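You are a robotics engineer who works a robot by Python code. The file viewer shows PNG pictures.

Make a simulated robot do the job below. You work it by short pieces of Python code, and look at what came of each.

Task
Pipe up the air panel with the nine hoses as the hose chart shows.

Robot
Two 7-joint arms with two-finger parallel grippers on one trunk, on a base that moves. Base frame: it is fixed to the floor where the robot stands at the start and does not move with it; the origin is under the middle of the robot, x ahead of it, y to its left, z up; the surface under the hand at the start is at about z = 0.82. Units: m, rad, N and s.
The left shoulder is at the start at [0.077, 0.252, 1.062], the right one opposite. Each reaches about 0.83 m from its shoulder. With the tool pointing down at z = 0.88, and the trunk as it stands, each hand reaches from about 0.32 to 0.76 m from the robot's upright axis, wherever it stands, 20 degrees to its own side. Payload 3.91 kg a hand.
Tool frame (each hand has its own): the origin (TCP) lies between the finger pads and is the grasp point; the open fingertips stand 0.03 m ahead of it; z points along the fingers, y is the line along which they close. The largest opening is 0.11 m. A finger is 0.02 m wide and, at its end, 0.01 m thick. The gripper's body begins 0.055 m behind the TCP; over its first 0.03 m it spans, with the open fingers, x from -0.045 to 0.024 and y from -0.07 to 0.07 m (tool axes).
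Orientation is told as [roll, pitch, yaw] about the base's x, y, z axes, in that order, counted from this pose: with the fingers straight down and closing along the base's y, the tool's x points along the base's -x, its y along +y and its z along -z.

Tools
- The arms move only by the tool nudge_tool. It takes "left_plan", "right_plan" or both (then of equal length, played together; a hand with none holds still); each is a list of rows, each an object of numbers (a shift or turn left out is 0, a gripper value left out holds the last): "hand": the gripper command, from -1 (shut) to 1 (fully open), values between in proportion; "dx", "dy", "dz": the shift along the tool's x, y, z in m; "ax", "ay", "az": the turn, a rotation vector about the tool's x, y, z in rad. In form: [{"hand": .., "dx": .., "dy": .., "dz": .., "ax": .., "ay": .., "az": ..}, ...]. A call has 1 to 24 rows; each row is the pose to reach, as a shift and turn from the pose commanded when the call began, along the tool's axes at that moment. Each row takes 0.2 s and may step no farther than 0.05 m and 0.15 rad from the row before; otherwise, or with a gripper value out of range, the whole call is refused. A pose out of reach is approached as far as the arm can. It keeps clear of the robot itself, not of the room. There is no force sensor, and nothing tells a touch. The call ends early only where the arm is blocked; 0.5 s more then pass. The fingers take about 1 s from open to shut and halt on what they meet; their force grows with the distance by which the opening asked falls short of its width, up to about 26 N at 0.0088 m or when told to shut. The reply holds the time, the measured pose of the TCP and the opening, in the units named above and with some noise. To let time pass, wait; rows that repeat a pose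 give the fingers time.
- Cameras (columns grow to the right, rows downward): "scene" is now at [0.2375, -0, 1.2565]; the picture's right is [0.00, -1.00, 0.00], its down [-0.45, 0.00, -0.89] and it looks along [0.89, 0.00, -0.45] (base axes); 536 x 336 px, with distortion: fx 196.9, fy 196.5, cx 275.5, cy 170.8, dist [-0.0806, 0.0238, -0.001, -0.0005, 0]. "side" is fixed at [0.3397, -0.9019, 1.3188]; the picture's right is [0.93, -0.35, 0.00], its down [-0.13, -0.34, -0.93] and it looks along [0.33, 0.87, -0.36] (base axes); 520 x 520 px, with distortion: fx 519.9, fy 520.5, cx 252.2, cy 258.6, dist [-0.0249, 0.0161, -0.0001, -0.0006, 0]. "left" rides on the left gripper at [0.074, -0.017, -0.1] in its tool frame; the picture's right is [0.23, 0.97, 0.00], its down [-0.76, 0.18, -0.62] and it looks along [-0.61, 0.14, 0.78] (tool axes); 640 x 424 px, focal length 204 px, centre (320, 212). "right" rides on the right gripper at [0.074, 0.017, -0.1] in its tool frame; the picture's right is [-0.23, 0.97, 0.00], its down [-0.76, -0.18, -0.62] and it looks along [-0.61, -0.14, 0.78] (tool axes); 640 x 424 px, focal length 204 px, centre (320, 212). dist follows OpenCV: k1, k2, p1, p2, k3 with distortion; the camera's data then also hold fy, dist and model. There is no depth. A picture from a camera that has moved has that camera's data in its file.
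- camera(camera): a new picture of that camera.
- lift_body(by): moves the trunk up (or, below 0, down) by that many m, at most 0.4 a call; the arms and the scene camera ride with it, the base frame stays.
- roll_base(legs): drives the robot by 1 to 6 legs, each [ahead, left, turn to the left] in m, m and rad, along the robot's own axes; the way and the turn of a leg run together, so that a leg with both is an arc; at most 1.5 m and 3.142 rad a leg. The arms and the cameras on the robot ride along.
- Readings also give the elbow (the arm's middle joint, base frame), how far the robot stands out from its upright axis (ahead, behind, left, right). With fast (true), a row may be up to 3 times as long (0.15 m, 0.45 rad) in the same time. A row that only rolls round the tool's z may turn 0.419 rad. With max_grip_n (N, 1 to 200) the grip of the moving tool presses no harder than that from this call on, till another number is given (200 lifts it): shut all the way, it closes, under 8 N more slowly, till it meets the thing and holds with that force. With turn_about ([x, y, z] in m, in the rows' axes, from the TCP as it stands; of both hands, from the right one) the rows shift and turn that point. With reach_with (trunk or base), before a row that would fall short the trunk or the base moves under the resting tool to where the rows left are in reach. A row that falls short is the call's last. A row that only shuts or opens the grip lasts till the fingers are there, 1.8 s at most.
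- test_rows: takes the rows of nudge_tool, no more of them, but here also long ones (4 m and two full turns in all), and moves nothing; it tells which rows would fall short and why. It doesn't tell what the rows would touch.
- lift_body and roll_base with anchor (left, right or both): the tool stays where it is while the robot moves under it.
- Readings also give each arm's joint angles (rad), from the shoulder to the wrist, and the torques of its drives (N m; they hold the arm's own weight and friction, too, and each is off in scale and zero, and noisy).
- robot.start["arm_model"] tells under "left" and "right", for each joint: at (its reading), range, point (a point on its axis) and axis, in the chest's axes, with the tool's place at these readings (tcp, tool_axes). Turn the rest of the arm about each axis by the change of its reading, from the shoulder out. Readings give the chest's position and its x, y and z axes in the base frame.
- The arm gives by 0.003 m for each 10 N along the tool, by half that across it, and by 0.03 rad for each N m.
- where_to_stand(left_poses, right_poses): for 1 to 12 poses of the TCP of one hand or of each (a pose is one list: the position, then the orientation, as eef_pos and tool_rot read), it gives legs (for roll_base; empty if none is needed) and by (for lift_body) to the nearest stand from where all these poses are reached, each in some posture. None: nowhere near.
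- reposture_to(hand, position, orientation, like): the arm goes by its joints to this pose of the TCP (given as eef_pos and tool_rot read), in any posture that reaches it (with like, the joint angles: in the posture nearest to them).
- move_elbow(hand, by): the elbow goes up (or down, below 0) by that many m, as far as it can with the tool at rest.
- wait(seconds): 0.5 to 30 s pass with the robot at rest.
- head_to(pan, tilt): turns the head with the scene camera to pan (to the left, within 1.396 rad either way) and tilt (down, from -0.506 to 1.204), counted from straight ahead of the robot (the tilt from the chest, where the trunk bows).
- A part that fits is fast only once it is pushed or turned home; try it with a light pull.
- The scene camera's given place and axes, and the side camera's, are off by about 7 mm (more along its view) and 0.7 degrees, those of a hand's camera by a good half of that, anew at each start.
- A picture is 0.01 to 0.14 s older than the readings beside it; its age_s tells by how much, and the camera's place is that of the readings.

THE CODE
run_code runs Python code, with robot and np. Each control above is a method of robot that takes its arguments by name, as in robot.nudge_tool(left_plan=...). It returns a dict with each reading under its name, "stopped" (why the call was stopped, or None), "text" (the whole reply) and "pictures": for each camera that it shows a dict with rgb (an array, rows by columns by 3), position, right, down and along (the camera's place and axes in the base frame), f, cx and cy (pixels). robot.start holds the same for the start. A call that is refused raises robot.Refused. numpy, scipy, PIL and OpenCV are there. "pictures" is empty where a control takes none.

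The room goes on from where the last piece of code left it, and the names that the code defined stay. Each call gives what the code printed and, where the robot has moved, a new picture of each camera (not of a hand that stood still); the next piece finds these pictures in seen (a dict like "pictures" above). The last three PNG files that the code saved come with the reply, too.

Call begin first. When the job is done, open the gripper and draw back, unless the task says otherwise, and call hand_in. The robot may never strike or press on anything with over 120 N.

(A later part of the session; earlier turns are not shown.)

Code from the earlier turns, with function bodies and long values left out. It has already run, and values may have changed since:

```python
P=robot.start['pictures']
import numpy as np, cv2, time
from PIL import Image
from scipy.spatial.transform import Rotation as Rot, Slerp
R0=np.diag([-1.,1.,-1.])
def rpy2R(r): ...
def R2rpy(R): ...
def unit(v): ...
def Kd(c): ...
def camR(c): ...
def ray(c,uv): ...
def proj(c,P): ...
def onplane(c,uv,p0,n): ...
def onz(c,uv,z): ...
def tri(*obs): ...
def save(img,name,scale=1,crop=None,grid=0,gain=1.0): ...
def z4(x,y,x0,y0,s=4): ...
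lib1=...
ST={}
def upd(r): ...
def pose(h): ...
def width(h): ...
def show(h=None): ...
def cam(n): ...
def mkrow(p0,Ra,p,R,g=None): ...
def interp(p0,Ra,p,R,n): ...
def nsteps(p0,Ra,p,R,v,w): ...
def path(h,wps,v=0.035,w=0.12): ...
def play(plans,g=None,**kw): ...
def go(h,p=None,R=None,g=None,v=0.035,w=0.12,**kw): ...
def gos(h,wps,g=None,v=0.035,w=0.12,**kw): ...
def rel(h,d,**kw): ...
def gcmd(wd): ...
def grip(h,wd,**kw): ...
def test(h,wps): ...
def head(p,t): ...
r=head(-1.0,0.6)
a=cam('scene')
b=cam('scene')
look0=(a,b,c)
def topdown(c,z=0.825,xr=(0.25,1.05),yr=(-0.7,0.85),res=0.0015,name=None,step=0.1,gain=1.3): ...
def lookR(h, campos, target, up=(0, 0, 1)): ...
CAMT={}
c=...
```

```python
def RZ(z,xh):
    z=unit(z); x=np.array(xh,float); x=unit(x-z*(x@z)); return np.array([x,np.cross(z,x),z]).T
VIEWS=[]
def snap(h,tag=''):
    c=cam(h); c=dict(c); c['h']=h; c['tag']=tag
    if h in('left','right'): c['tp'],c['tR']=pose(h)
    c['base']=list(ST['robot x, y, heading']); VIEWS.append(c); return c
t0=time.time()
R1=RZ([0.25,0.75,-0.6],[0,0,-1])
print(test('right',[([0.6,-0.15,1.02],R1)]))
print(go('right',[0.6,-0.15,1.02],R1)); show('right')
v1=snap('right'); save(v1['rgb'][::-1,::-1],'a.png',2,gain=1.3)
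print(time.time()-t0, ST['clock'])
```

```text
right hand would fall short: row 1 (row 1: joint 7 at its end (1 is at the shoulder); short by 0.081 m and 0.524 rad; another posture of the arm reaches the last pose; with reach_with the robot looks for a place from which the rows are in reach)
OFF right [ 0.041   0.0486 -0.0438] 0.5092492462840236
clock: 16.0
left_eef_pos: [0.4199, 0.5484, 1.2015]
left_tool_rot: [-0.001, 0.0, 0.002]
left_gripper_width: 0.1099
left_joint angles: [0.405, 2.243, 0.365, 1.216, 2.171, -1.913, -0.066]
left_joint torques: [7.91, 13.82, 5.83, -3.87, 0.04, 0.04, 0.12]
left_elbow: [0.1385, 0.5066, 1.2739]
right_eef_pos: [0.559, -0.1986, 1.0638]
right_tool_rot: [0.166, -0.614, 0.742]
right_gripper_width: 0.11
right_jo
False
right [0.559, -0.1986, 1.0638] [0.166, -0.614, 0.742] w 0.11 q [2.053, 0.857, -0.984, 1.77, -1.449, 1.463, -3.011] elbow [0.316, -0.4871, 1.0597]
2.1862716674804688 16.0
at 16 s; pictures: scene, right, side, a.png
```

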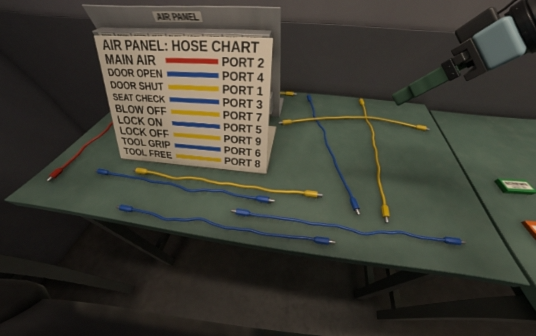

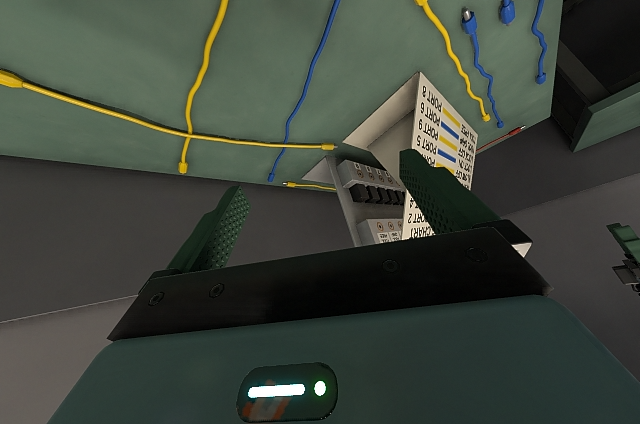

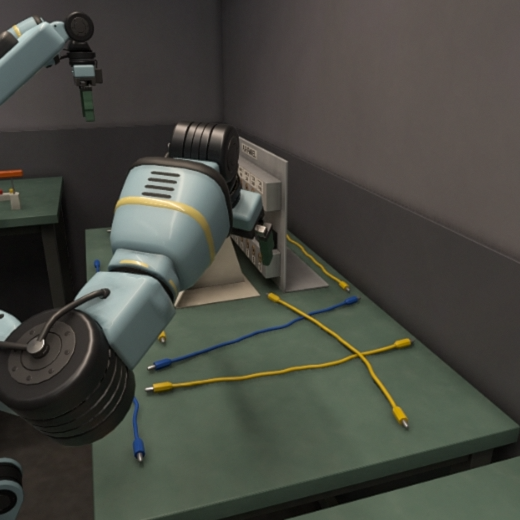

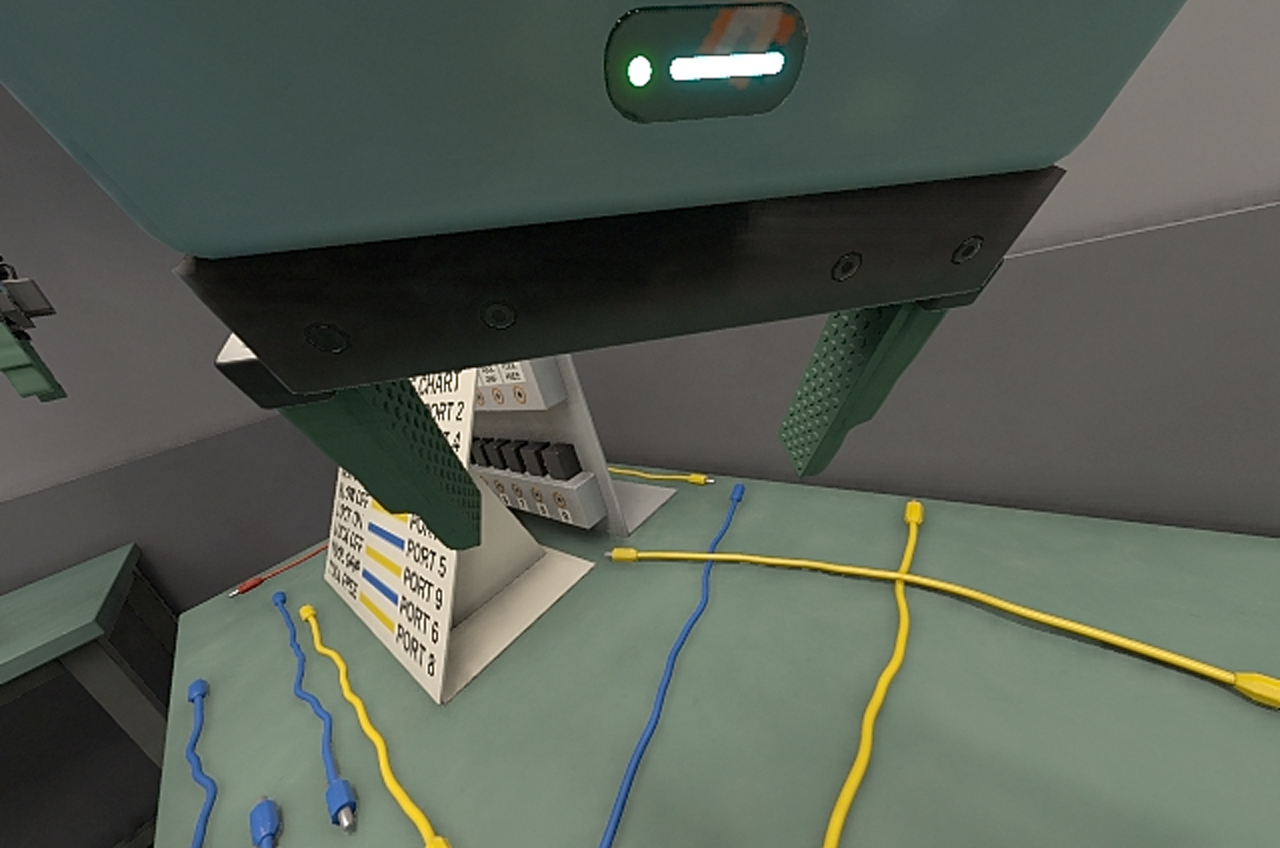

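```python
lib2 = r'''
AM=robot.start['arm_model']
def _rod(a,t):
    K=np.array([[0,-a[2],a[1]],[a[2],0,-a[0]],[-a[1],a[0],0]]); return np.eye(3)+np.sin(t)*K+(1-np.cos(t))*K@K
MOD={h:dict(at=np.array(AM[h]['at']),rng=np.array(AM[h]['range']),pt=np.array(AM[h]['point']),ax=np.array([unit(a) for a in AM[h]['axis']]),tcp=np.array(AM[h]['tcp']),R=Rot.from_matrix(np.array(AM[h]['tool_axes']).T).as_matrix()) for h in('left','right')}
def chest(): return np.array(ST['chest position']),np.array(ST['chest axes']).T
def fk(h,q,ch=None):
    m=MOD[h]; cp,cR=ch if ch is not None else chest()
    R=cR.copy(); t=cp.copy(); pts=[]; axs=[]
    for i in range(7):
        pts.append(R@m['pt'][i]+t); axs.append(R@m['ax'][i])
        Ri=_rod(m['ax'][i],q[i]-m['at'][i]); t=t+R@(m['pt'][i]-Ri@m['pt'][i]); R=R@Ri
    return R@m['tcp']+t,R@m['R'],np.array(pts),np.array(axs)
def ik(h,p,R,q0,ch=None,it=80,marg=0.04,center=0.0):
    m=MOD[h]; q=np.array(q0,float); lo=m['rng'][:,0]+marg; hi=m['rng'][:,1]-marg; mid=(lo+hi)/2; hw=(hi-lo)/2
    for k in range(it):
        pp,RR,pts,axs=fk(h,q,ch)
        e=np.r_[np.array(p)-pp,0.3*Rot.from_matrix(R@RR.T).as_rotvec()]
        if np.linalg.norm(e)<2e-4 and (center==0 or k>25): return q,True
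        J=np.r_[np.cross(axs,pp-pts).T,0.3*axs.T]
        act=np.ones(7)
        for _ in range(2):
            Ja=J*act; Ji=Ja.T@np.linalg.inv(Ja@Ja.T+1e-4*np.eye(6)); dq=Ji@e
            if center and k<25: dq+=(np.eye(7)-Ji@Ja)@(-center*((q-mid)/hw)**5*act)
            blk=((q<=lo+1e-9)&(dq<0))|((q>=hi-1e-9)&(dq>0))
            if not blk.any(): break
            act[blk]=0
        s=np.abs(dq).max(); dq*=min(1,0.4/s) if s>0 else 1
        q=np.clip(q+dq,lo,hi)
    return q,False
def margin(h,q):
    r=MOD[h]['rng']; return float(np.min(np.minimum(q-r[:,0],r[:,1]-q)))
def iks(h,p,R,n=30,ch=None,seed=0):
    rs=np.random.RandomState(seed); r=MOD[h]['rng']; out=[]
    for i in range(n):
        q,ok=ik(h,p,R,rs.uniform(r[:,0],r[:,1]),ch,center=0.5)
        if ok and not any(np.abs(q-x).max()<0.4 for x in out): out.append(q)
    return sorted(out,key=lambda q:-margin(h,q))
def Q(h): return np.array(ST[h+'_joint angles'])
def RT(yaw,th): return rpy2R([0,-np.radians(th),np.radians(yaw)])
def okrows(h,wps):
    t=test(h,wps)
    if 'every row is in reach' not in t: print(t); return False
    return True
def sgo(h,p=None,R=None,**kw):
    p0,Ra=pose(h); p=p0 if p is None else np.array(p); R=Ra if R is None else R
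    return okrows(h,[(p,R)]) and go(h,p,R,**kw)
def repo(h,p,R,like=None):
    a=dict(hand=h,position=[float(x) for x in p],orientation=[float(x) for x in R2rpy(R)])
    if like is not None: a['like']=[float(x) for x in like]
    return upd(robot.reposture_to(**a))
'''
open('lib2.py','w').write(lib2); exec(lib2)
for h in('left','right'):
    p,R,pts,_=fk(h,Q(h)); print(p-pose(h)[0],Rot.from_matrix(R@pose(h)[1].T).as_rotvec(),pts[3],ST[h+'_elbow'])
t0=time.time()
for h,p,R in [('left',[0.72,0.29,0.92],RT(0,30)),('left',[0.72,0.29,1.04],RT(0,30)),('left',[0.48,0.4,0.85],RT(90,30)),('left',[0.48,0.1,0.85],RT(-90,30)),('left',[0.45,0.3,0.85],RT(180,30)),('right',[0.6,-0.15,1.02],R1),('right',[0.45,-0.2,0.85],RT(180,30))]:
    print(h,p)
    for q in iks(h,p,R): print('  ',np.round(q,2),round(margin(h,q),2),fk(h,q)[2][3])
print(time.time()-t0)
```

```text
[ 0.0007  0.0011 -0.001 ] [ 0.0005  0.0001 -0.0009] [0.1392 0.5059 1.2714] [0.1385, 0.5066, 1.2739]
[ 0.0006 -0.001  -0.0003] [ 0.0022 -0.0038  0.0008] [ 0.315  -0.4871  1.0605] [0.316, -0.4871, 1.0597]
left [0.72, 0.29, 0.92]
   [ 1.9   0.63 -1.09  1.28  1.01 -1.39  0.55] 0.61 [0.3581 0.4263 1.0107]
   [ 2.19  0.68 -1.6   1.28 -1.84  1.16 -2.48] 0.52 [0.3545 0.4387 1.0778]
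   [ 1.56  0.09 -0.    1.28  0.08 -1.75 -0.02] 0.25 [0.3723 0.2804 0.9076]
   [ 2.65 -0.32  2.5   1.28  1.21  0.69  2.35] 0.07 [0.3687 0.164  1.2016]
   [-0.72  2.5   1.14  1.28  1.54 -0.97  0.7 ] 0.06 [0.3531 0.4289 1.1303]
   [-0.69  2.52  1.07  1.28 -1.57  0.93 -2.44] 0.05 [0.353  0.4257 1.1385]
   [ 1.73 -0.36  0.73  1.28  2.49  1.61  2.62] 0.04 [0.3791 0.153  0.9579]
left [0.72, 0.29, 1.04]
   [ 2.13  0.58 -1.08  1.17  1.1  -1.56  0.49] 0.45 [0.3713 0.4111 1.0771]
   [ 2.36  0.63 -1.52  1.17 -1.75  1.37 -2.59] 0.42 [0.3572 0.4232 1.1283]
   [ 1.86 -0.14  0.35  1.17 -0.36 -1.88 -0.28] 0.13 [0.4043 0.217  1.0014]
   [ 2.84 -0.27  2.53  1.17  0.92  0.87  2.58] 0.04 [0.3414 0.1788 1.2545]
   [-0.63  2.53  1.33  1.17  1.59 -1.23  0.57] 0.04 [0.3482 0.4206 1.1635]
   [-0.63  2.53  1.33  1.17 -1.55  1.23 -2.57] 0.04 [0.3481 0.4206 1.1636]
   [ 2.02 -0.36  0.83  1.17  2.31  1.71  2.62] 0.04 [0.397  0.155  1.0462]
left [0.48, 0.4, 0.85]
   [-0.48  2.26  0.72  1.95 -1.72  1.49 -0.59] 0.31 [0.2848 0.4966 1.1577]
   [-0.46  2.28  0.69  1.95  1.44 -1.47  2.55] 0.29 [0.286  0.4931 1.1639]
   [ 2.23  1.04 -1.84  1.95 -1.91  1.79 -0.67] 0.21 [0.2711 0.5244 1.074 ]
   [ 2.15  1.05 -1.74  1.95  1.19 -1.84  2.46] 0.17 [0.2693 0.5259 1.0604]
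   [ 1.2  -0.32  0.44  1.95  2.01  1.92 -2.53] 0.08 [0.2889 0.1582 0.8215]
   [ 1.2  -0.34  0.45  1.95 -1.14 -1.91  0.61] 0.06 [0.2897 0.1542 0.8238]
left [0.48, 0.1, 0.85]
   [ 1.65  0.72 -1.11  1.95  1.51 -1.34 -0.46] 0.56 [0.321  0.4516 0.9501]
   [ 1.99  0.78 -1.55  1.95 -1.46  1.06  2.68] 0.33 [0.3323 0.4657 1.028 ]
   [-0.75  2.43  1.1   1.95  1.93 -0.75 -0.56] 0.14 [0.341  0.4505 1.1177]
   [-0.58  2.52  0.87  1.95 -1.01  0.6   2.46] 0.05 [0.3433 0.4286 1.1629]
left [0.45, 0.3, 0.85]
   [ 2.2   0.89 -1.8   1.68 -1.18  1.76  0.79] 0.25 [0.3101 0.4921 1.0707]
   [-0.69  2.33  0.97  1.68  2.11 -1.58 -2.45] 0.24 [0.3171 0.477  1.1241]
   [ 2.12  0.9  -1.7   1.68  1.92 -1.81 -2.34] 0.2 [0.3084 0.4938 1.0563]
   [-0.57  2.4   0.78  1.68 -0.93  1.48  0.63] 0.17 [0.3217 0.4618 1.1532]
right [0.6, -0.15, 1.02]
   [ 1.77  0.72 -0.8   1.64  1.72 -1.27 -0.46] 0.74 [ 0.333  -0.4542  0.9885]
   [ 2.25  0.87 -1.52  1.64 -1.01  0.9   2.53] 0.47 [ 0.3145 -0.4858  1.092 ]
   [-0.73  2.28  1.39  1.64  2.29 -0.81 -0.7 ] 0.28 [ 0.3099 -0.4844  1.1234]
   [-0.4   2.39  0.89  1.64 -0.35  0.65  2.1 ] 0.17 [ 0.3008 -0.4617  1.1966]
right [0.45, -0.2, 0.85]
   [ 2.18  0.68 -1.78  1.68 -1.12  1.68  0.98] 0.33 [ 0.3556 -0.4373  1.0701]
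   [ 2.1   0.69 -1.67  1.68  1.97 -1.74 -2.13] 0.27 [ 0.3539 -0.4396  1.0511]
   [-0.8   2.51  1.12  1.68  2.15 -1.55 -2.23] 0.06 [ 0.3585 -0.4265  1.1105]
   [-0.76  2.53  1.07  1.68 -0.97  1.52  0.89] 0.04 [ 0.3591 -0.4227  1.1201]
7.78568959236145
at 16 s; pictures: none, as the robot has not moved
```

```python
QN=np.array([1.9,0.63,-1.09,1.5,1.2,-1.39,0.55])
print(sgo('right',[0.52,-0.35,1.2],RT(10,40)))
q,ok=ik('right',[0.52,-0.35,1.2],RT(10,60),QN,center=0.5); print(q,ok)
try:
    r=repo('right',[0.52,-0.35,1.2],RT(10,60),q); print(r['stopped'])
except robot.Refused as e: print(e)
show('right')
q,ok=ik('left',[0.45,0.5,1.25],RT(-10,65),QN,center=0.5); print(q,ok)
```

```text
True
[ 2.1704  1.215  -0.7959  2.0449  1.3312 -1.4394  0.6098] True
None
right [0.5183, -0.3496, 1.2004] [0.0, -1.047, 0.175] w 0.11 q [2.096, 1.197, -0.721, 2.053, 1.311, -1.461, 0.604] elbow [0.2158, -0.5549, 1.0862]
[ 1.8384  1.5691 -0.3682  1.8492  1.6654 -1.3212  0.1753] True
at 23 s; pictures: scene, right, side
```

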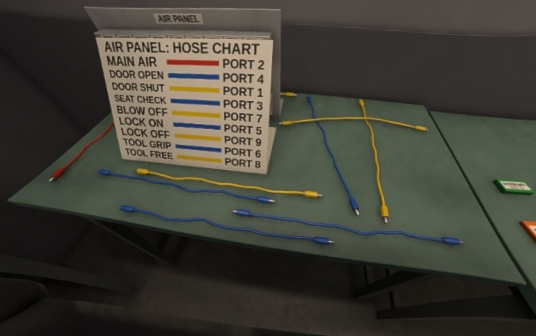

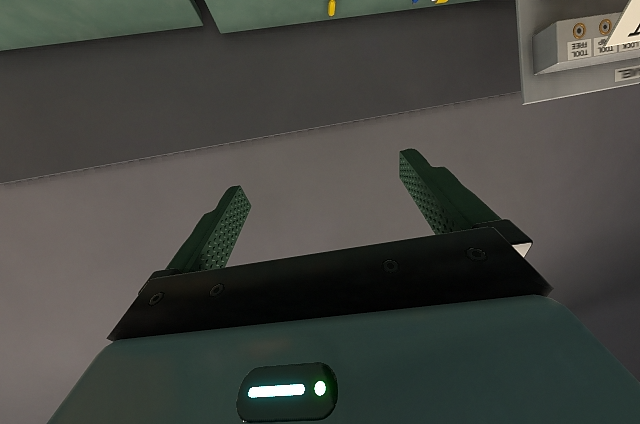

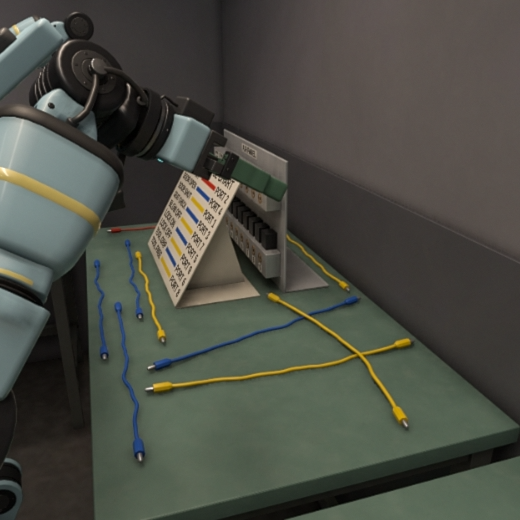

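```python
save(seen['side'],'a.png',5,(60,40,300,230),gain=1.5)
print(sgo('left',[0.45,0.5,1.27],RT(-10,40)))
try:
    r=repo('left',[0.47,0.5,1.27],RT(-10,60),q); print(r['stopped'])
except robot.Refused as e: print(e)
show()
print(sgo('right',[0.6,-0.12,1.02],RT(60,40)))
v=snap('right'); save(v['rgb'][::-1,::-1],'b.png',2,gain=1.3)
show('right')
```

```text
True
None
left [0.4704, 0.5004, 1.2689] [-0.005, -1.05, -0.168] w 0.1099 q [1.011, 2.101, 0.012, 1.7, 2.206, -0.916, -0.052] elbow [0.0285, 0.5385, 1.2313]
right [0.5186, -0.3495, 1.2006] [-0.002, -1.046, 0.179] w 0.11 q [2.096, 1.197, -0.723, 2.051, 1.311, -1.461, 0.602] elbow [0.2158, -0.5549, 1.0862]
True
right [0.6021, -0.1215, 1.0199] [0.002, -0.701, 1.042] w 0.11 q [1.937, 0.639, -0.97, 1.66, 1.508, -1.363, -0.091] elbow [0.3592, -0.4298, 1.0279]
at 29 s; pictures: scene, right, left, side, a.png, b.png
```

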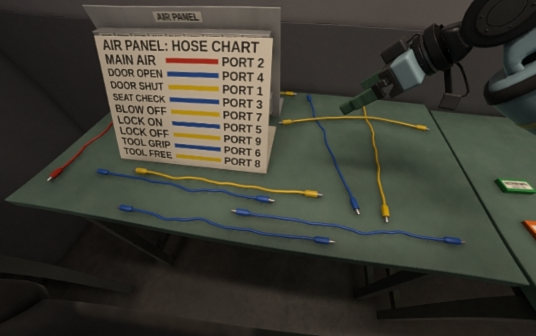

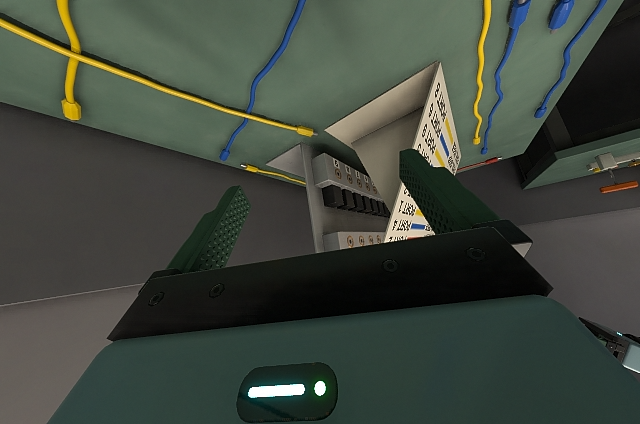

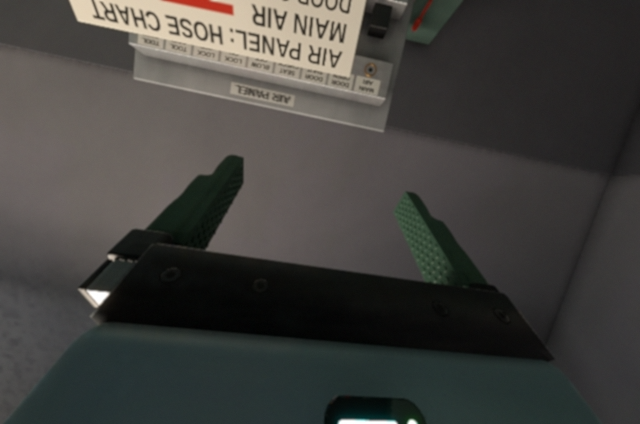

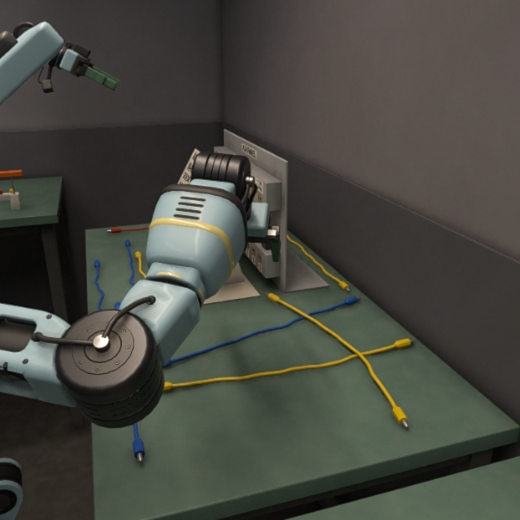

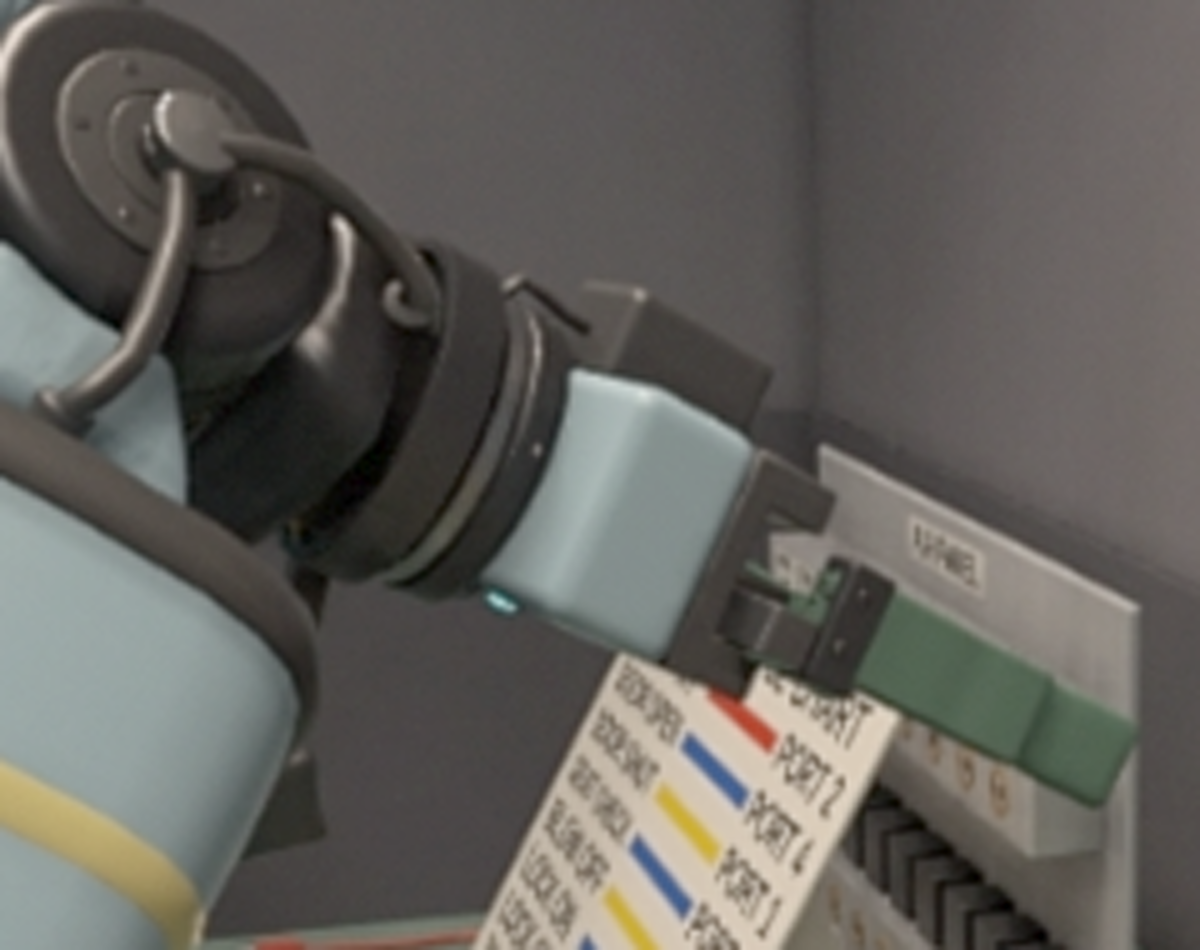

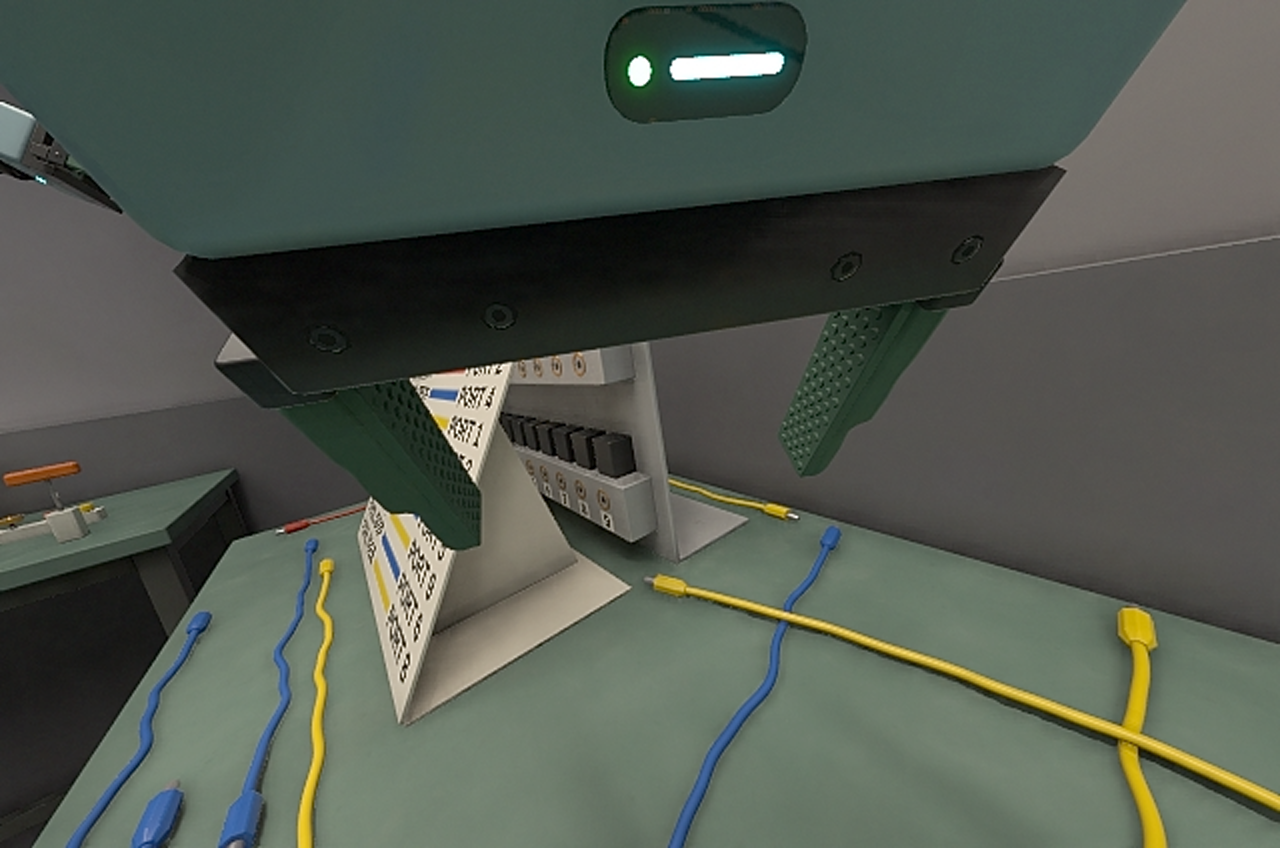

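```python
def RTR(yaw,th,roll): return RT(yaw,th)@Rot.from_rotvec([0,0,np.radians(roll)]).as_matrix()
cv_r=[]
for p,R in [([0.47,-0.08,1.05],RT(55,55)),([0.46,0.03,1.0],RT(45,65)),([0.47,0.10,1.0],RTR(30,70,25)),([0.49,0.12,1.05],RTR(25,60,-25)),([0.50,0.20,1.03],RT(15,55)),([0.47,0.2,0.96],RT(35,65)),([0.5,0.12,1.0],RT(0,40)),([0.47,0.05,1.0],RTR(60,50,30))]:
    if not sgo('right',p,R): break
    robot.wait(seconds=0.5); cv_r.append(snap('right','cal')); print(ST['right_joint angles'],ST['chest position'],ST['robot x, y, heading'])
def montage(ims,name,cols=2,scale=1):
    ims=[i['rgb'] if isinstance(i,dict) else i for i in ims]
    H=max(i.shape[0] for i in ims); W=max(i.shape[1] for i in ims); rows=(len(ims)+cols-1)//cols
    M=np.zeros((rows*H,cols*W,3),np.uint8)
    for k,i in enumerate(ims): M[k//cols*H:k//cols*H+i.shape[0],k%cols*W:k%cols*W+i.shape[1]]=i
    save(M,name,scale)
montage([v['rgb'][:280] for v in cv_r],'a.png')
```

```text
[1.833, 0.784, -0.878, 2.285, 1.283, -1.208, 0.471] [0.0586, 0.0002, 1.075] [-0.0002, 0.0034, -0.003]
[1.723, 0.438, -1.115, 2.337, 0.565, -1.312, 0.909] [0.0594, 0.0002, 1.0733] [-0.0002, 0.0034, -0.003]
[1.595, 0.068, -1.145, 2.164, 0.106, -1.599, 1.389] [0.0594, 0.0004, 1.0731] [-0.0002, 0.0034, -0.003]
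[2.009, 0.014, -1.211, 1.943, 0.532, -1.67, 0.757] [0.0614, 0.0006, 1.0717] [-0.0002, 0.0034, -0.003]
right hand would fall short: row 1 (row 1: the arm would meet the robot's body; short by 0.007 m and 0.052 rad; the last pose is in reach with the trunk moved by 0.05 m; with reach_with the robot looks for a place from which the rows are in reach)
at 37 s; pictures: scene, right, side, a.png
```

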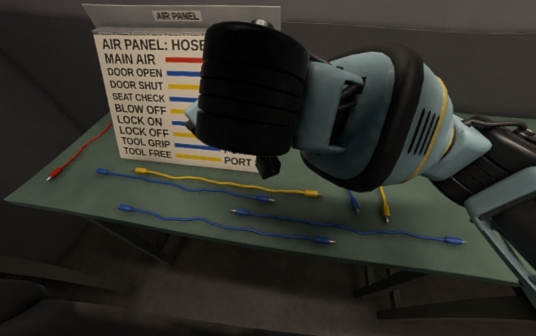

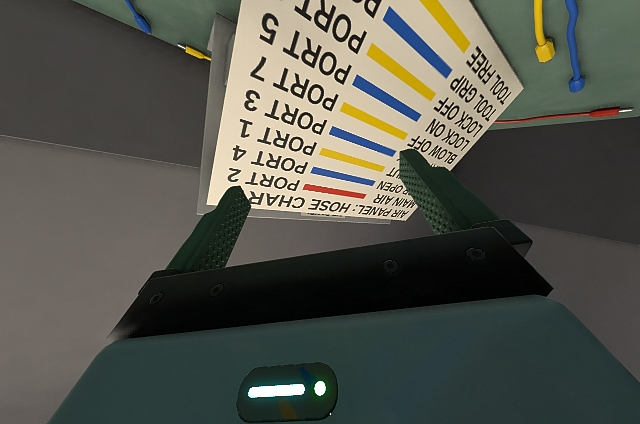

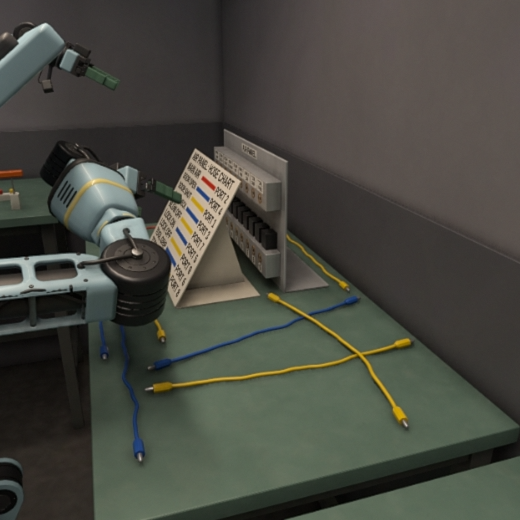

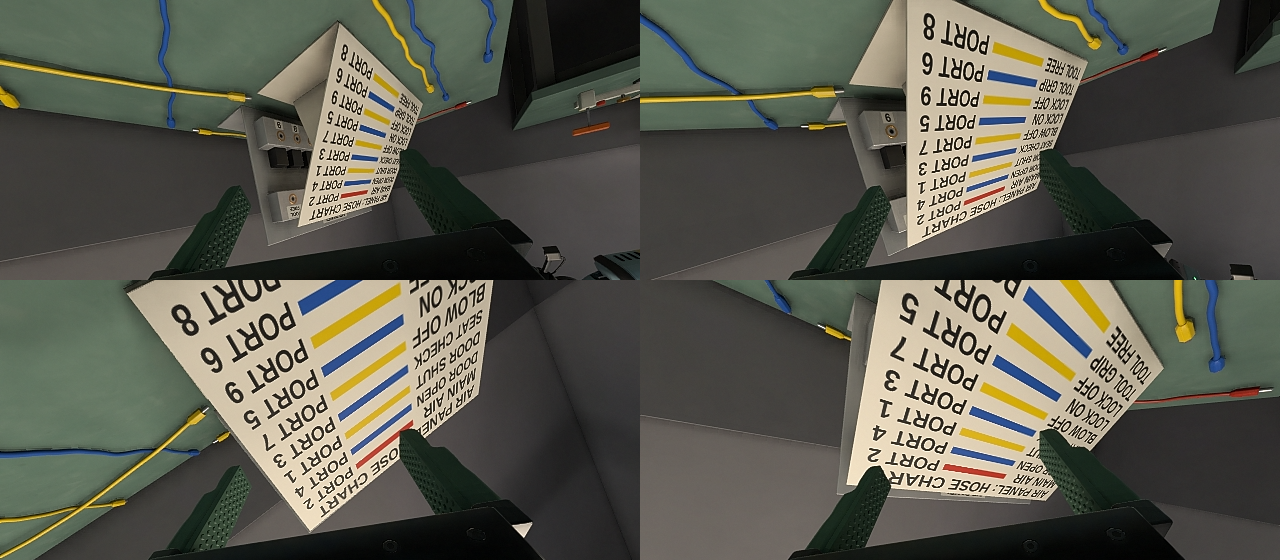

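```python
for p,R in [([0.52,0.12,1.1],RT(25,35)),([0.52,0.08,1.12],RTR(10,30,-30)),([0.50,0.05,1.08],RTR(60,40,30)),([0.50,0.0,1.15],RT(70,35))]:
    if not sgo('right',p,R): continue
    robot.wait(seconds=0.5); cv_r.append(snap('right','cal')); print(ST['right_joint angles'],ST['right_elbow'])
sgo('right',[0.52,-0.3,1.12],RT(10,30))
cv_l=[]
for p,R in [([0.5,0.45,1.15],RT(-20,45)),([0.47,0.48,1.03],RT(-40,55)),([0.47,0.38,1.02],RTR(-20,60,-25)),([0.49,0.33,1.05],RTR(-10,55,25)),([0.5,0.2,1.06],RT(0,50)),([0.52,0.2,1.12],RTR(30,35,0)),([0.52,0.3,1.1],RTR(-20,30,-30)),([0.5,0.5,1.12],RT(-70,35))]:
    if not sgo('left',p,R): continue
    robot.wait(seconds=0.5); cv_l.append(snap('left','cal')); print(ST['left_joint angles'],ST['left_elbow'])
montage([v['rgb'][:280] for v in cv_r[4:]],'a.png')
montage([v['rgb'][:280] for v in cv_l],'b.png')
```

```text
[2.218, -0.103, -1.051, 1.468, 1.045, -1.785, 0.958] [0.4025, -0.1911, 1.1055]
[2.428, -0.007, -1.23, 1.454, 1.311, -1.787, 0.71] [0.3906, -0.2247, 1.17]
[2.07, 0.276, -1.018, 1.815, 1.34, -1.477, 0.948] [0.4007, -0.3166, 1.0676]
[2.201, 0.318, -0.902, 1.66, 1.62, -1.648, 0.154] [0.3942, -0.3316, 1.1105]
[0.754, 2.061, 0.059, 1.819, 2.197, -0.922, -0.131] [0.076, 0.5439, 1.2307]
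[1.374, 1.829, -0.78, 1.848, 2.435, -0.831, -0.876] [0.0426, 0.5795, 1.1288]
[0.719, 2.309, -0.445, 2.335, 2.384, 0.089, 0.105] [0.0693, 0.5087, 1.284]
left hand would fall short: row 1 (row 1: joint 2, 5 at its end (1 is at the shoulder); short by 0.017 m and 0.209 rad; another posture of the arm reaches the last pose; with reach_with the robot looks for a place from which the rows are in reach)
left hand would fall short: row 1 (row 1: joint 2, 5 at its end (1 is at the shoulder); short by 0.131 m and 0.279 rad; another posture of the arm reaches the last pose; with reach_with the robot looks for a place from which the rows are in reach)
left hand would fall short: row 1 (row 1: joint 2, 5 at its end (1 is at the shoulder); short by 0.175 m and 0.628 rad; another posture of the arm reaches the last pose; with reach_with the robot looks for a place from which the rows are in reach)
[0.408, 2.552, 0.213, 1.937, 2.464, -0.719, 0.585] [0.1466, 0.4323, 1.3431]
[0.096, 2.009, 0.602, 1.218, 2.498, -1.606, -1.234] [0.1675, 0.5462, 1.199]
at 58 s; pictures: scene, right, left, side, a.png, b.png
```

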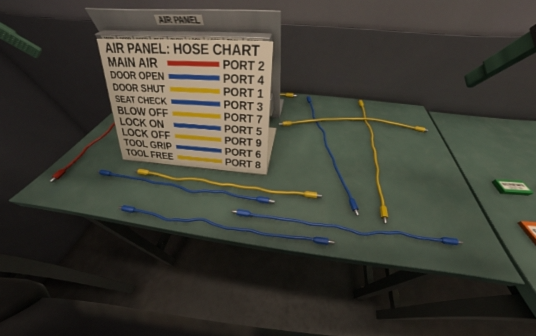

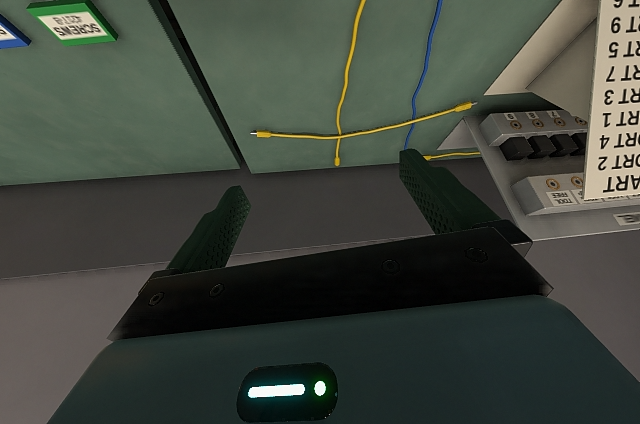

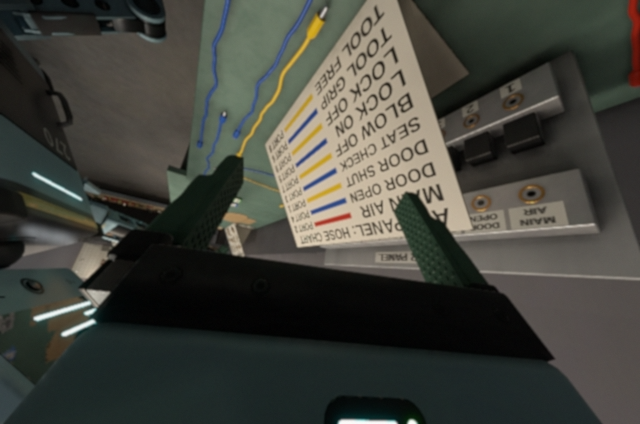

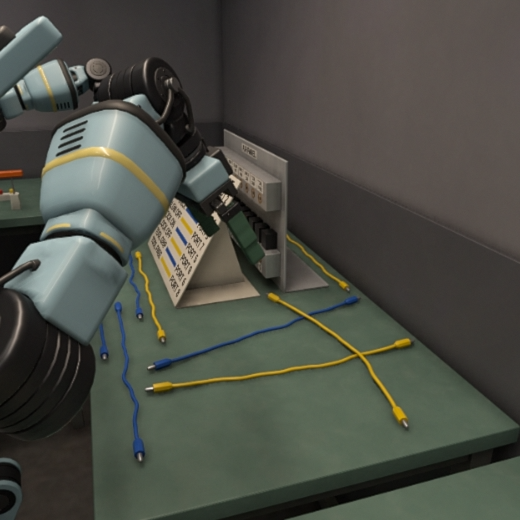

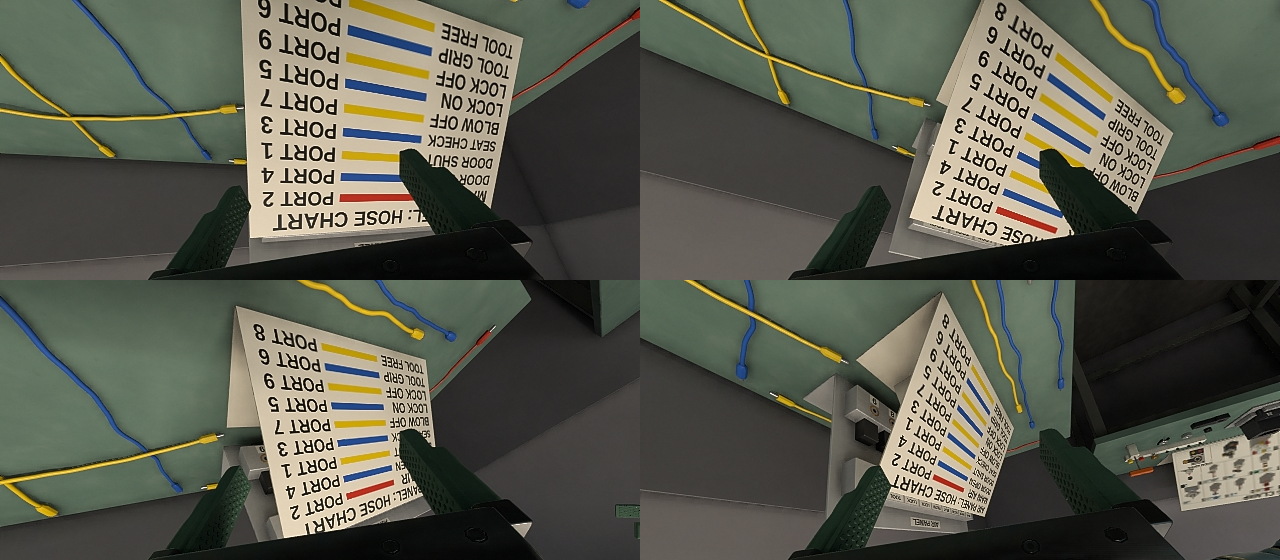

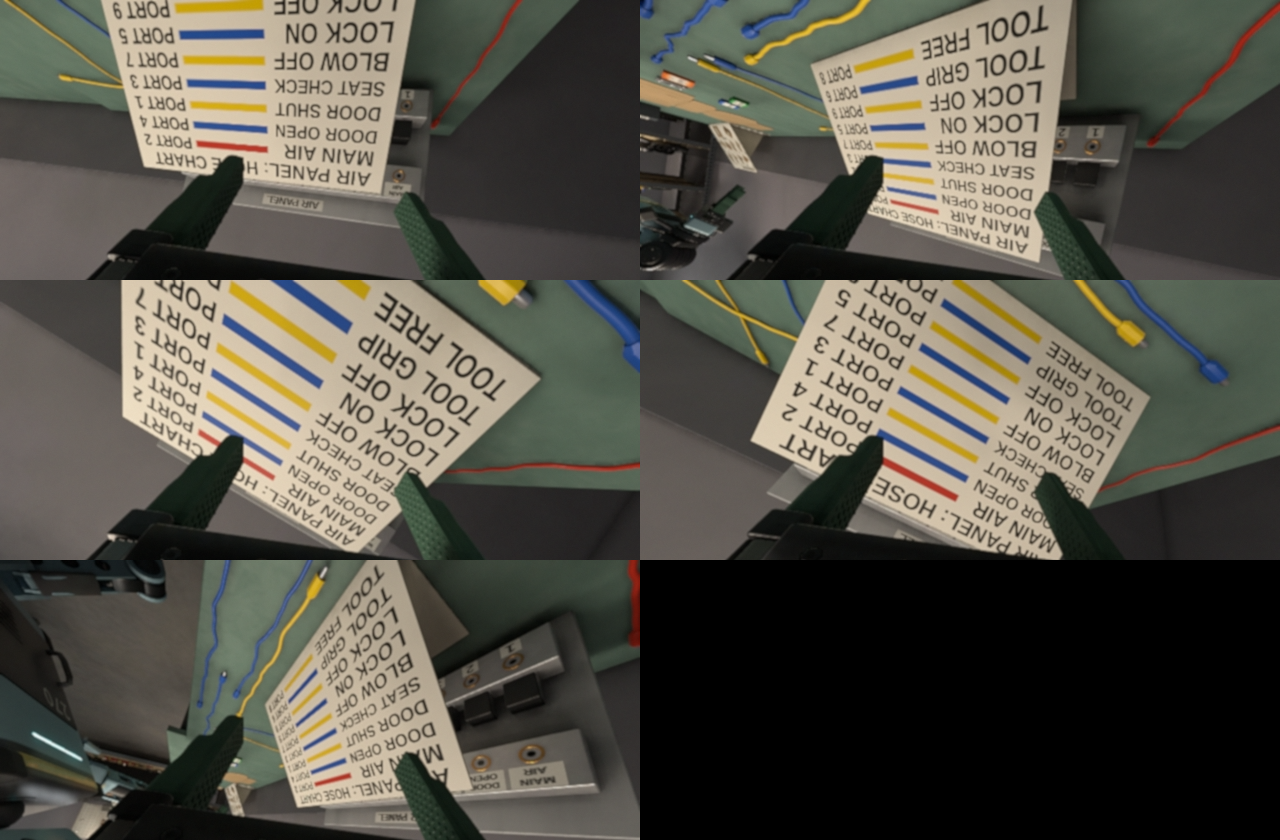

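```python
BR=tri((cv_r[0],(338,21)),(cv_r[7],(301,13)),(cv_r[6],(237,26)),(cv_l[1],(171,65)))
BL=tri((cv_r[0],(423,103)),(cv_r[3],(524,89)),(cv_r[4],(523,38)),(cv_l[2],(541,98)),(cv_l[3],(510,117)))
TR=tri((cv_r[0],(299,226)),(cv_r[3],(207,205)),(cv_r[4],(251,238)),(cv_l[3],(111,160)))
TL=tri((cv_r[7],(346,236)),(cv_l[1],(399,261)),(cv_l[0],(384,192)))
print(BR,BL,TR,TL,sep='\n')
o=TL[0]; eu=unit(TR[0]-TL[0]+BR[0]-BL[0]); ev=BL[0]-TL[0]+BR[0]-TR[0]; ev=unit(ev-eu*(ev@eu))
def rect(c,o,eu,ev,W=440,H=320,res=0.001,off=10):
    U,V=np.meshgrid(np.arange(W)-off,np.arange(H)-off); Pw=o+U.reshape(-1,1)*res*eu+V.reshape(-1,1)*res*ev
    uv=proj(c,Pw).astype(np.float32).reshape(H,W,2)
    return cv2.remap(c['rgb'],uv[...,0],uv[...,1],cv2.INTER_CUBIC),uv
allv=cv_r+cv_l+[dict(look0[2],h='scene'),dict(P['side'],h='side')]
RC=[rect(c,o,eu,ev) for c in allv]
montage([r[0] for r in RC],'a.png',cols=4,scale=0.8)
```

```text
(array([0.5239, 0.0733, 0.8256]), array([0.0035, 0.0032, 0.0032, 0.002 ]))
(array([0.5399, 0.5074, 0.8198]), array([0.0003, 0.0028, 0.0018, 0.0008, 0.0019]))
(array([0.6746, 0.0704, 1.0866]), array([0.0034, 0.0023, 0.0006, 0.002 ]))
(array([0.688 , 0.4999, 1.0863]), array([0.0028, 0.0031, 0.0029]))
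at 58 s; pictures: a.png
```

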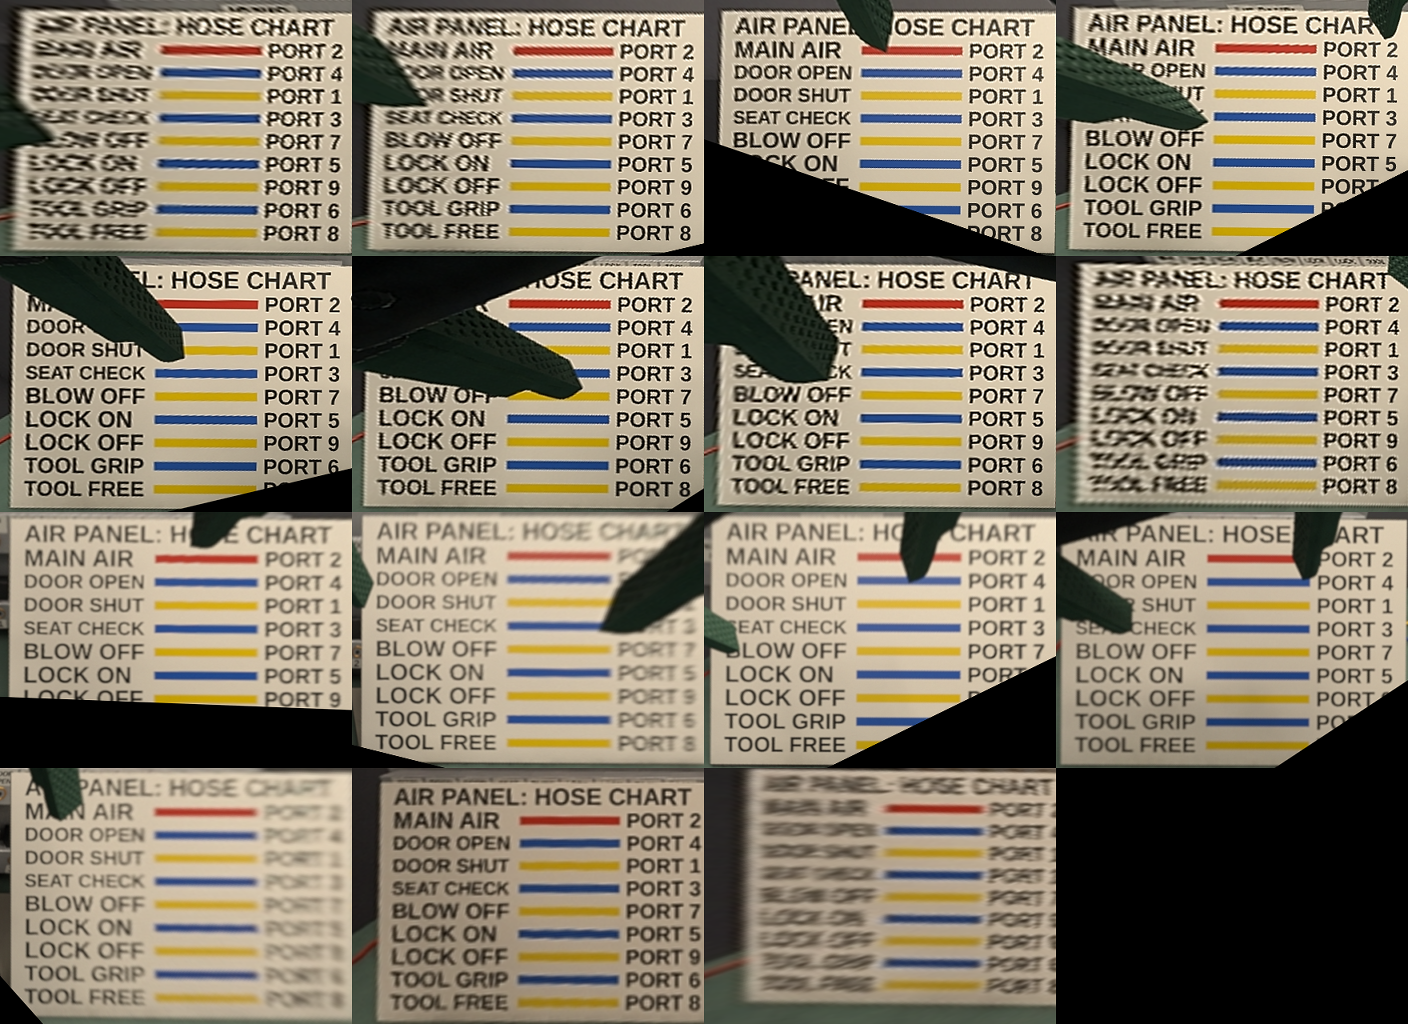

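```python
from scipy.optimize import least_squares
CORR={k:np.zeros(6) for k in('left','right','scene','side')}
def corr(c,d=None,h=None):
    if c.get('corrected') and d is None: return c
    d=CORR[h or c['h']] if d is None else d
    R=camR(c); U,_,Vt=np.linalg.svd(R); R=U@Vt
    R2=R@Rot.from_rotvec(d[3:]).as_matrix(); o=dict(c); o['position']=np.array(c['position'])+R@d[:3]
    o['right'],o['down'],o['along']=R2.T; o['corrected']=True; return o
def g32(im): return cv2.GaussianBlur(im[...,2].astype(np.float32)*0.5+im[...,1]*0.5,(0,0),1.5).astype(np.float32)
def match(ref,im,pt,hs=20,sr=12):
    x,y=pt; T=ref[y-hs:y+hs+1,x-hs:x+hs+1]; S_=im[y-hs-sr:y+hs+sr+1,x-hs-sr:x+hs+sr+1]
    if S_.shape!=(2*(hs+sr)+1,)*2: return None
    M=cv2.matchTemplate(S_,T,cv2.TM_CCOEFF_NORMED); j,i=np.unravel_index(M.argmax(),M.shape)
    if M.max()<0.85 or i in(0,2*sr) or j in(0,2*sr): return None
    dx=(M[j,i-1]-M[j,i+1])/(2*(M[j,i-1]-2*M[j,i]+M[j,i+1])); dy=(M[j-1,i]-M[j+1,i])/(2*(M[j-1,i]-2*M[j,i]+M[j+1,i]))
    return np.array([x+i-sr+dx,y+j-sr+dy])
# rough start for the scene and side cameras from the four corners
def fitcam(c,pts,uvs):
    f=lambda d: np.r_[(proj(corr(c,d),pts)-uvs).ravel(),d[:3]/0.007,d[3:]/0.012]
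    return least_squares(f,np.zeros(6)).x
cor=np.array([TL[0],TR[0],BR[0],BL[0]])
CORR['scene']=fitcam(allv[13],cor,np.array([(189,70),(545,78),(532,346),(243,316)])/2-0.25)
CORR['side']=fitcam(allv[14],cor,np.array([z4(*b,130,110) for b in[(262,152),(444,285),(184,790),(72,537)]]))
print(CORR)
pl=np.zeros(3)
for itn in range(3):
    RC=[rect(corr(c),o,eu,ev,W=510,H=380,off=40) for c in allv]
    ref=g32(RC[13][0])
    grid=[(x+40,y+40) for x in(35,70,105,140,180,305,340,375,400) for y in range(28,285,28)]
    obs=[]
    for k,(im,uv) in enumerate(RC):
        G=g32(im)
        for n,pt in enumerate(grid):
            m=np.array(pt,float) if k==13 else match(ref,G,pt)
            if m is None: continue
            Pw=o+(m[0]-40)*.001*eu+(m[1]-40)*.001*ev; obs.append((k,n,proj(corr(allv[k]),Pw)))
    K_=np.array([x[0] for x in obs]); N_=np.array([x[1] for x in obs]); UV=np.array([x[2] for x in obs])
    en=np.cross(eu,ev); g0=(np.array(grid)-40)*.001; names=['left','right','scene','side']
    def res(x,full=False):
        C={n:x[6*i:6*i+6] for i,n in enumerate(names)}; pl=x[24:27]; g=g0+x[27:].reshape(-1,2)
        Pw=o+g[:,:1]*eu+g[:,1:]*ev+(pl[0]+pl[1]*g[:,:1]+pl[2]*g[:,1:])*en
        r=np.zeros_like(UV)
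        for k,c in enumerate(allv):
            s=K_==k
            if s.sum(): r[s]=proj(corr(c,C[c['h']]),Pw[N_[s]])-UV[s]
        if full: return r,C,pl
        pr=np.concatenate([np.r_[x[6*i:6*i+3]/0.007,x[6*i+3:6*i+6]/0.012] for i in range(4)])*0.5
        return np.r_[r.ravel(),pr,x[27:]/0.05]
    x0=np.r_[np.concatenate([CORR[n] for n in names]),np.zeros(3+2*len(grid))]
    s=least_squares(res,x0,loss='soft_l1',f_scale=0.4,x_scale=0.001,max_nfev=12)
    r,C,pl=res(s.x,True); CORR.update({k:v.copy() for k,v in C.items()})
    o=o+pl[0]*en; eu=unit(eu+pl[1]*en); ev=ev+pl[2]*en; ev=unit(ev-eu*(ev@eu))
    print([(int((K_==k).sum()),round(float(np.sqrt(np.mean(r[K_==k]**2))),2)) for k in range(15) if (K_==k).sum()])
print(CORR); print(o,eu,ev)
montage([rect(corr(c),o,eu,ev,W=450)[0] for c in allv],'a.png',cols=4,scale=0.8)
```

```text
{'left': array([0., 0., 0., 0., 0., 0.]), 'right': array([0., 0., 0., 0., 0., 0.]), 'scene': array([-0.0039, -0.001 , -0.0063,  0.0069, -0.0138, -0.0073]), 'side': array([-0.0001, -0.0002, -0.0066, -0.003 , -0.0097, -0.0001])}
[(70, 0.51), (64, 0.31), (64, 0.61), (59, 0.61), (67, 0.32), (60, 0.23), (69, 0.83), (40, 0.35), (63, 0.36), (73, 0.27), (70, 0.36), (64, 0.66), (71, 0.26), (90, 0.05), (58, 0.07)]
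[(75, 0.55), (82, 0.29), (63, 0.61), (60, 0.57), (68, 0.35), (61, 0.26), (69, 0.84), (76, 0.27), (63, 0.36), (69, 0.25), (69, 0.35), (63, 0.64), (75, 0.27), (90, 0.05), (60, 0.07)]
[(74, 0.56), (83, 0.29), (63, 0.61), (60, 0.57), (68, 0.35), (61, 0.26), (69, 0.85), (76, 0.26), (63, 0.36), (69, 0.25), (69, 0.36), (63, 0.65), (75, 0.27), (90, 0.05), (60, 0.07)]
{'left': array([-0.0065, -0.0039,  0.0068,  0.0027,  0.0107,  0.003 ]), 'right': array([ 0.0002, -0.0013,  0.0039, -0.0043,  0.0086, -0.0002]), 'scene': array([-0.0098, -0.0025,  0.0017,  0.0068, -0.0096,  0.0003]), 'side': array([ 0.0022, -0.0004, -0.0074, -0.0034, -0.0111,  0.0026])}
[0.6871 0.5    1.0869] [-0.0275 -0.9996  0.0032] [-0.5    0.011 -0.866]
at 58 s; pictures: a.png
```

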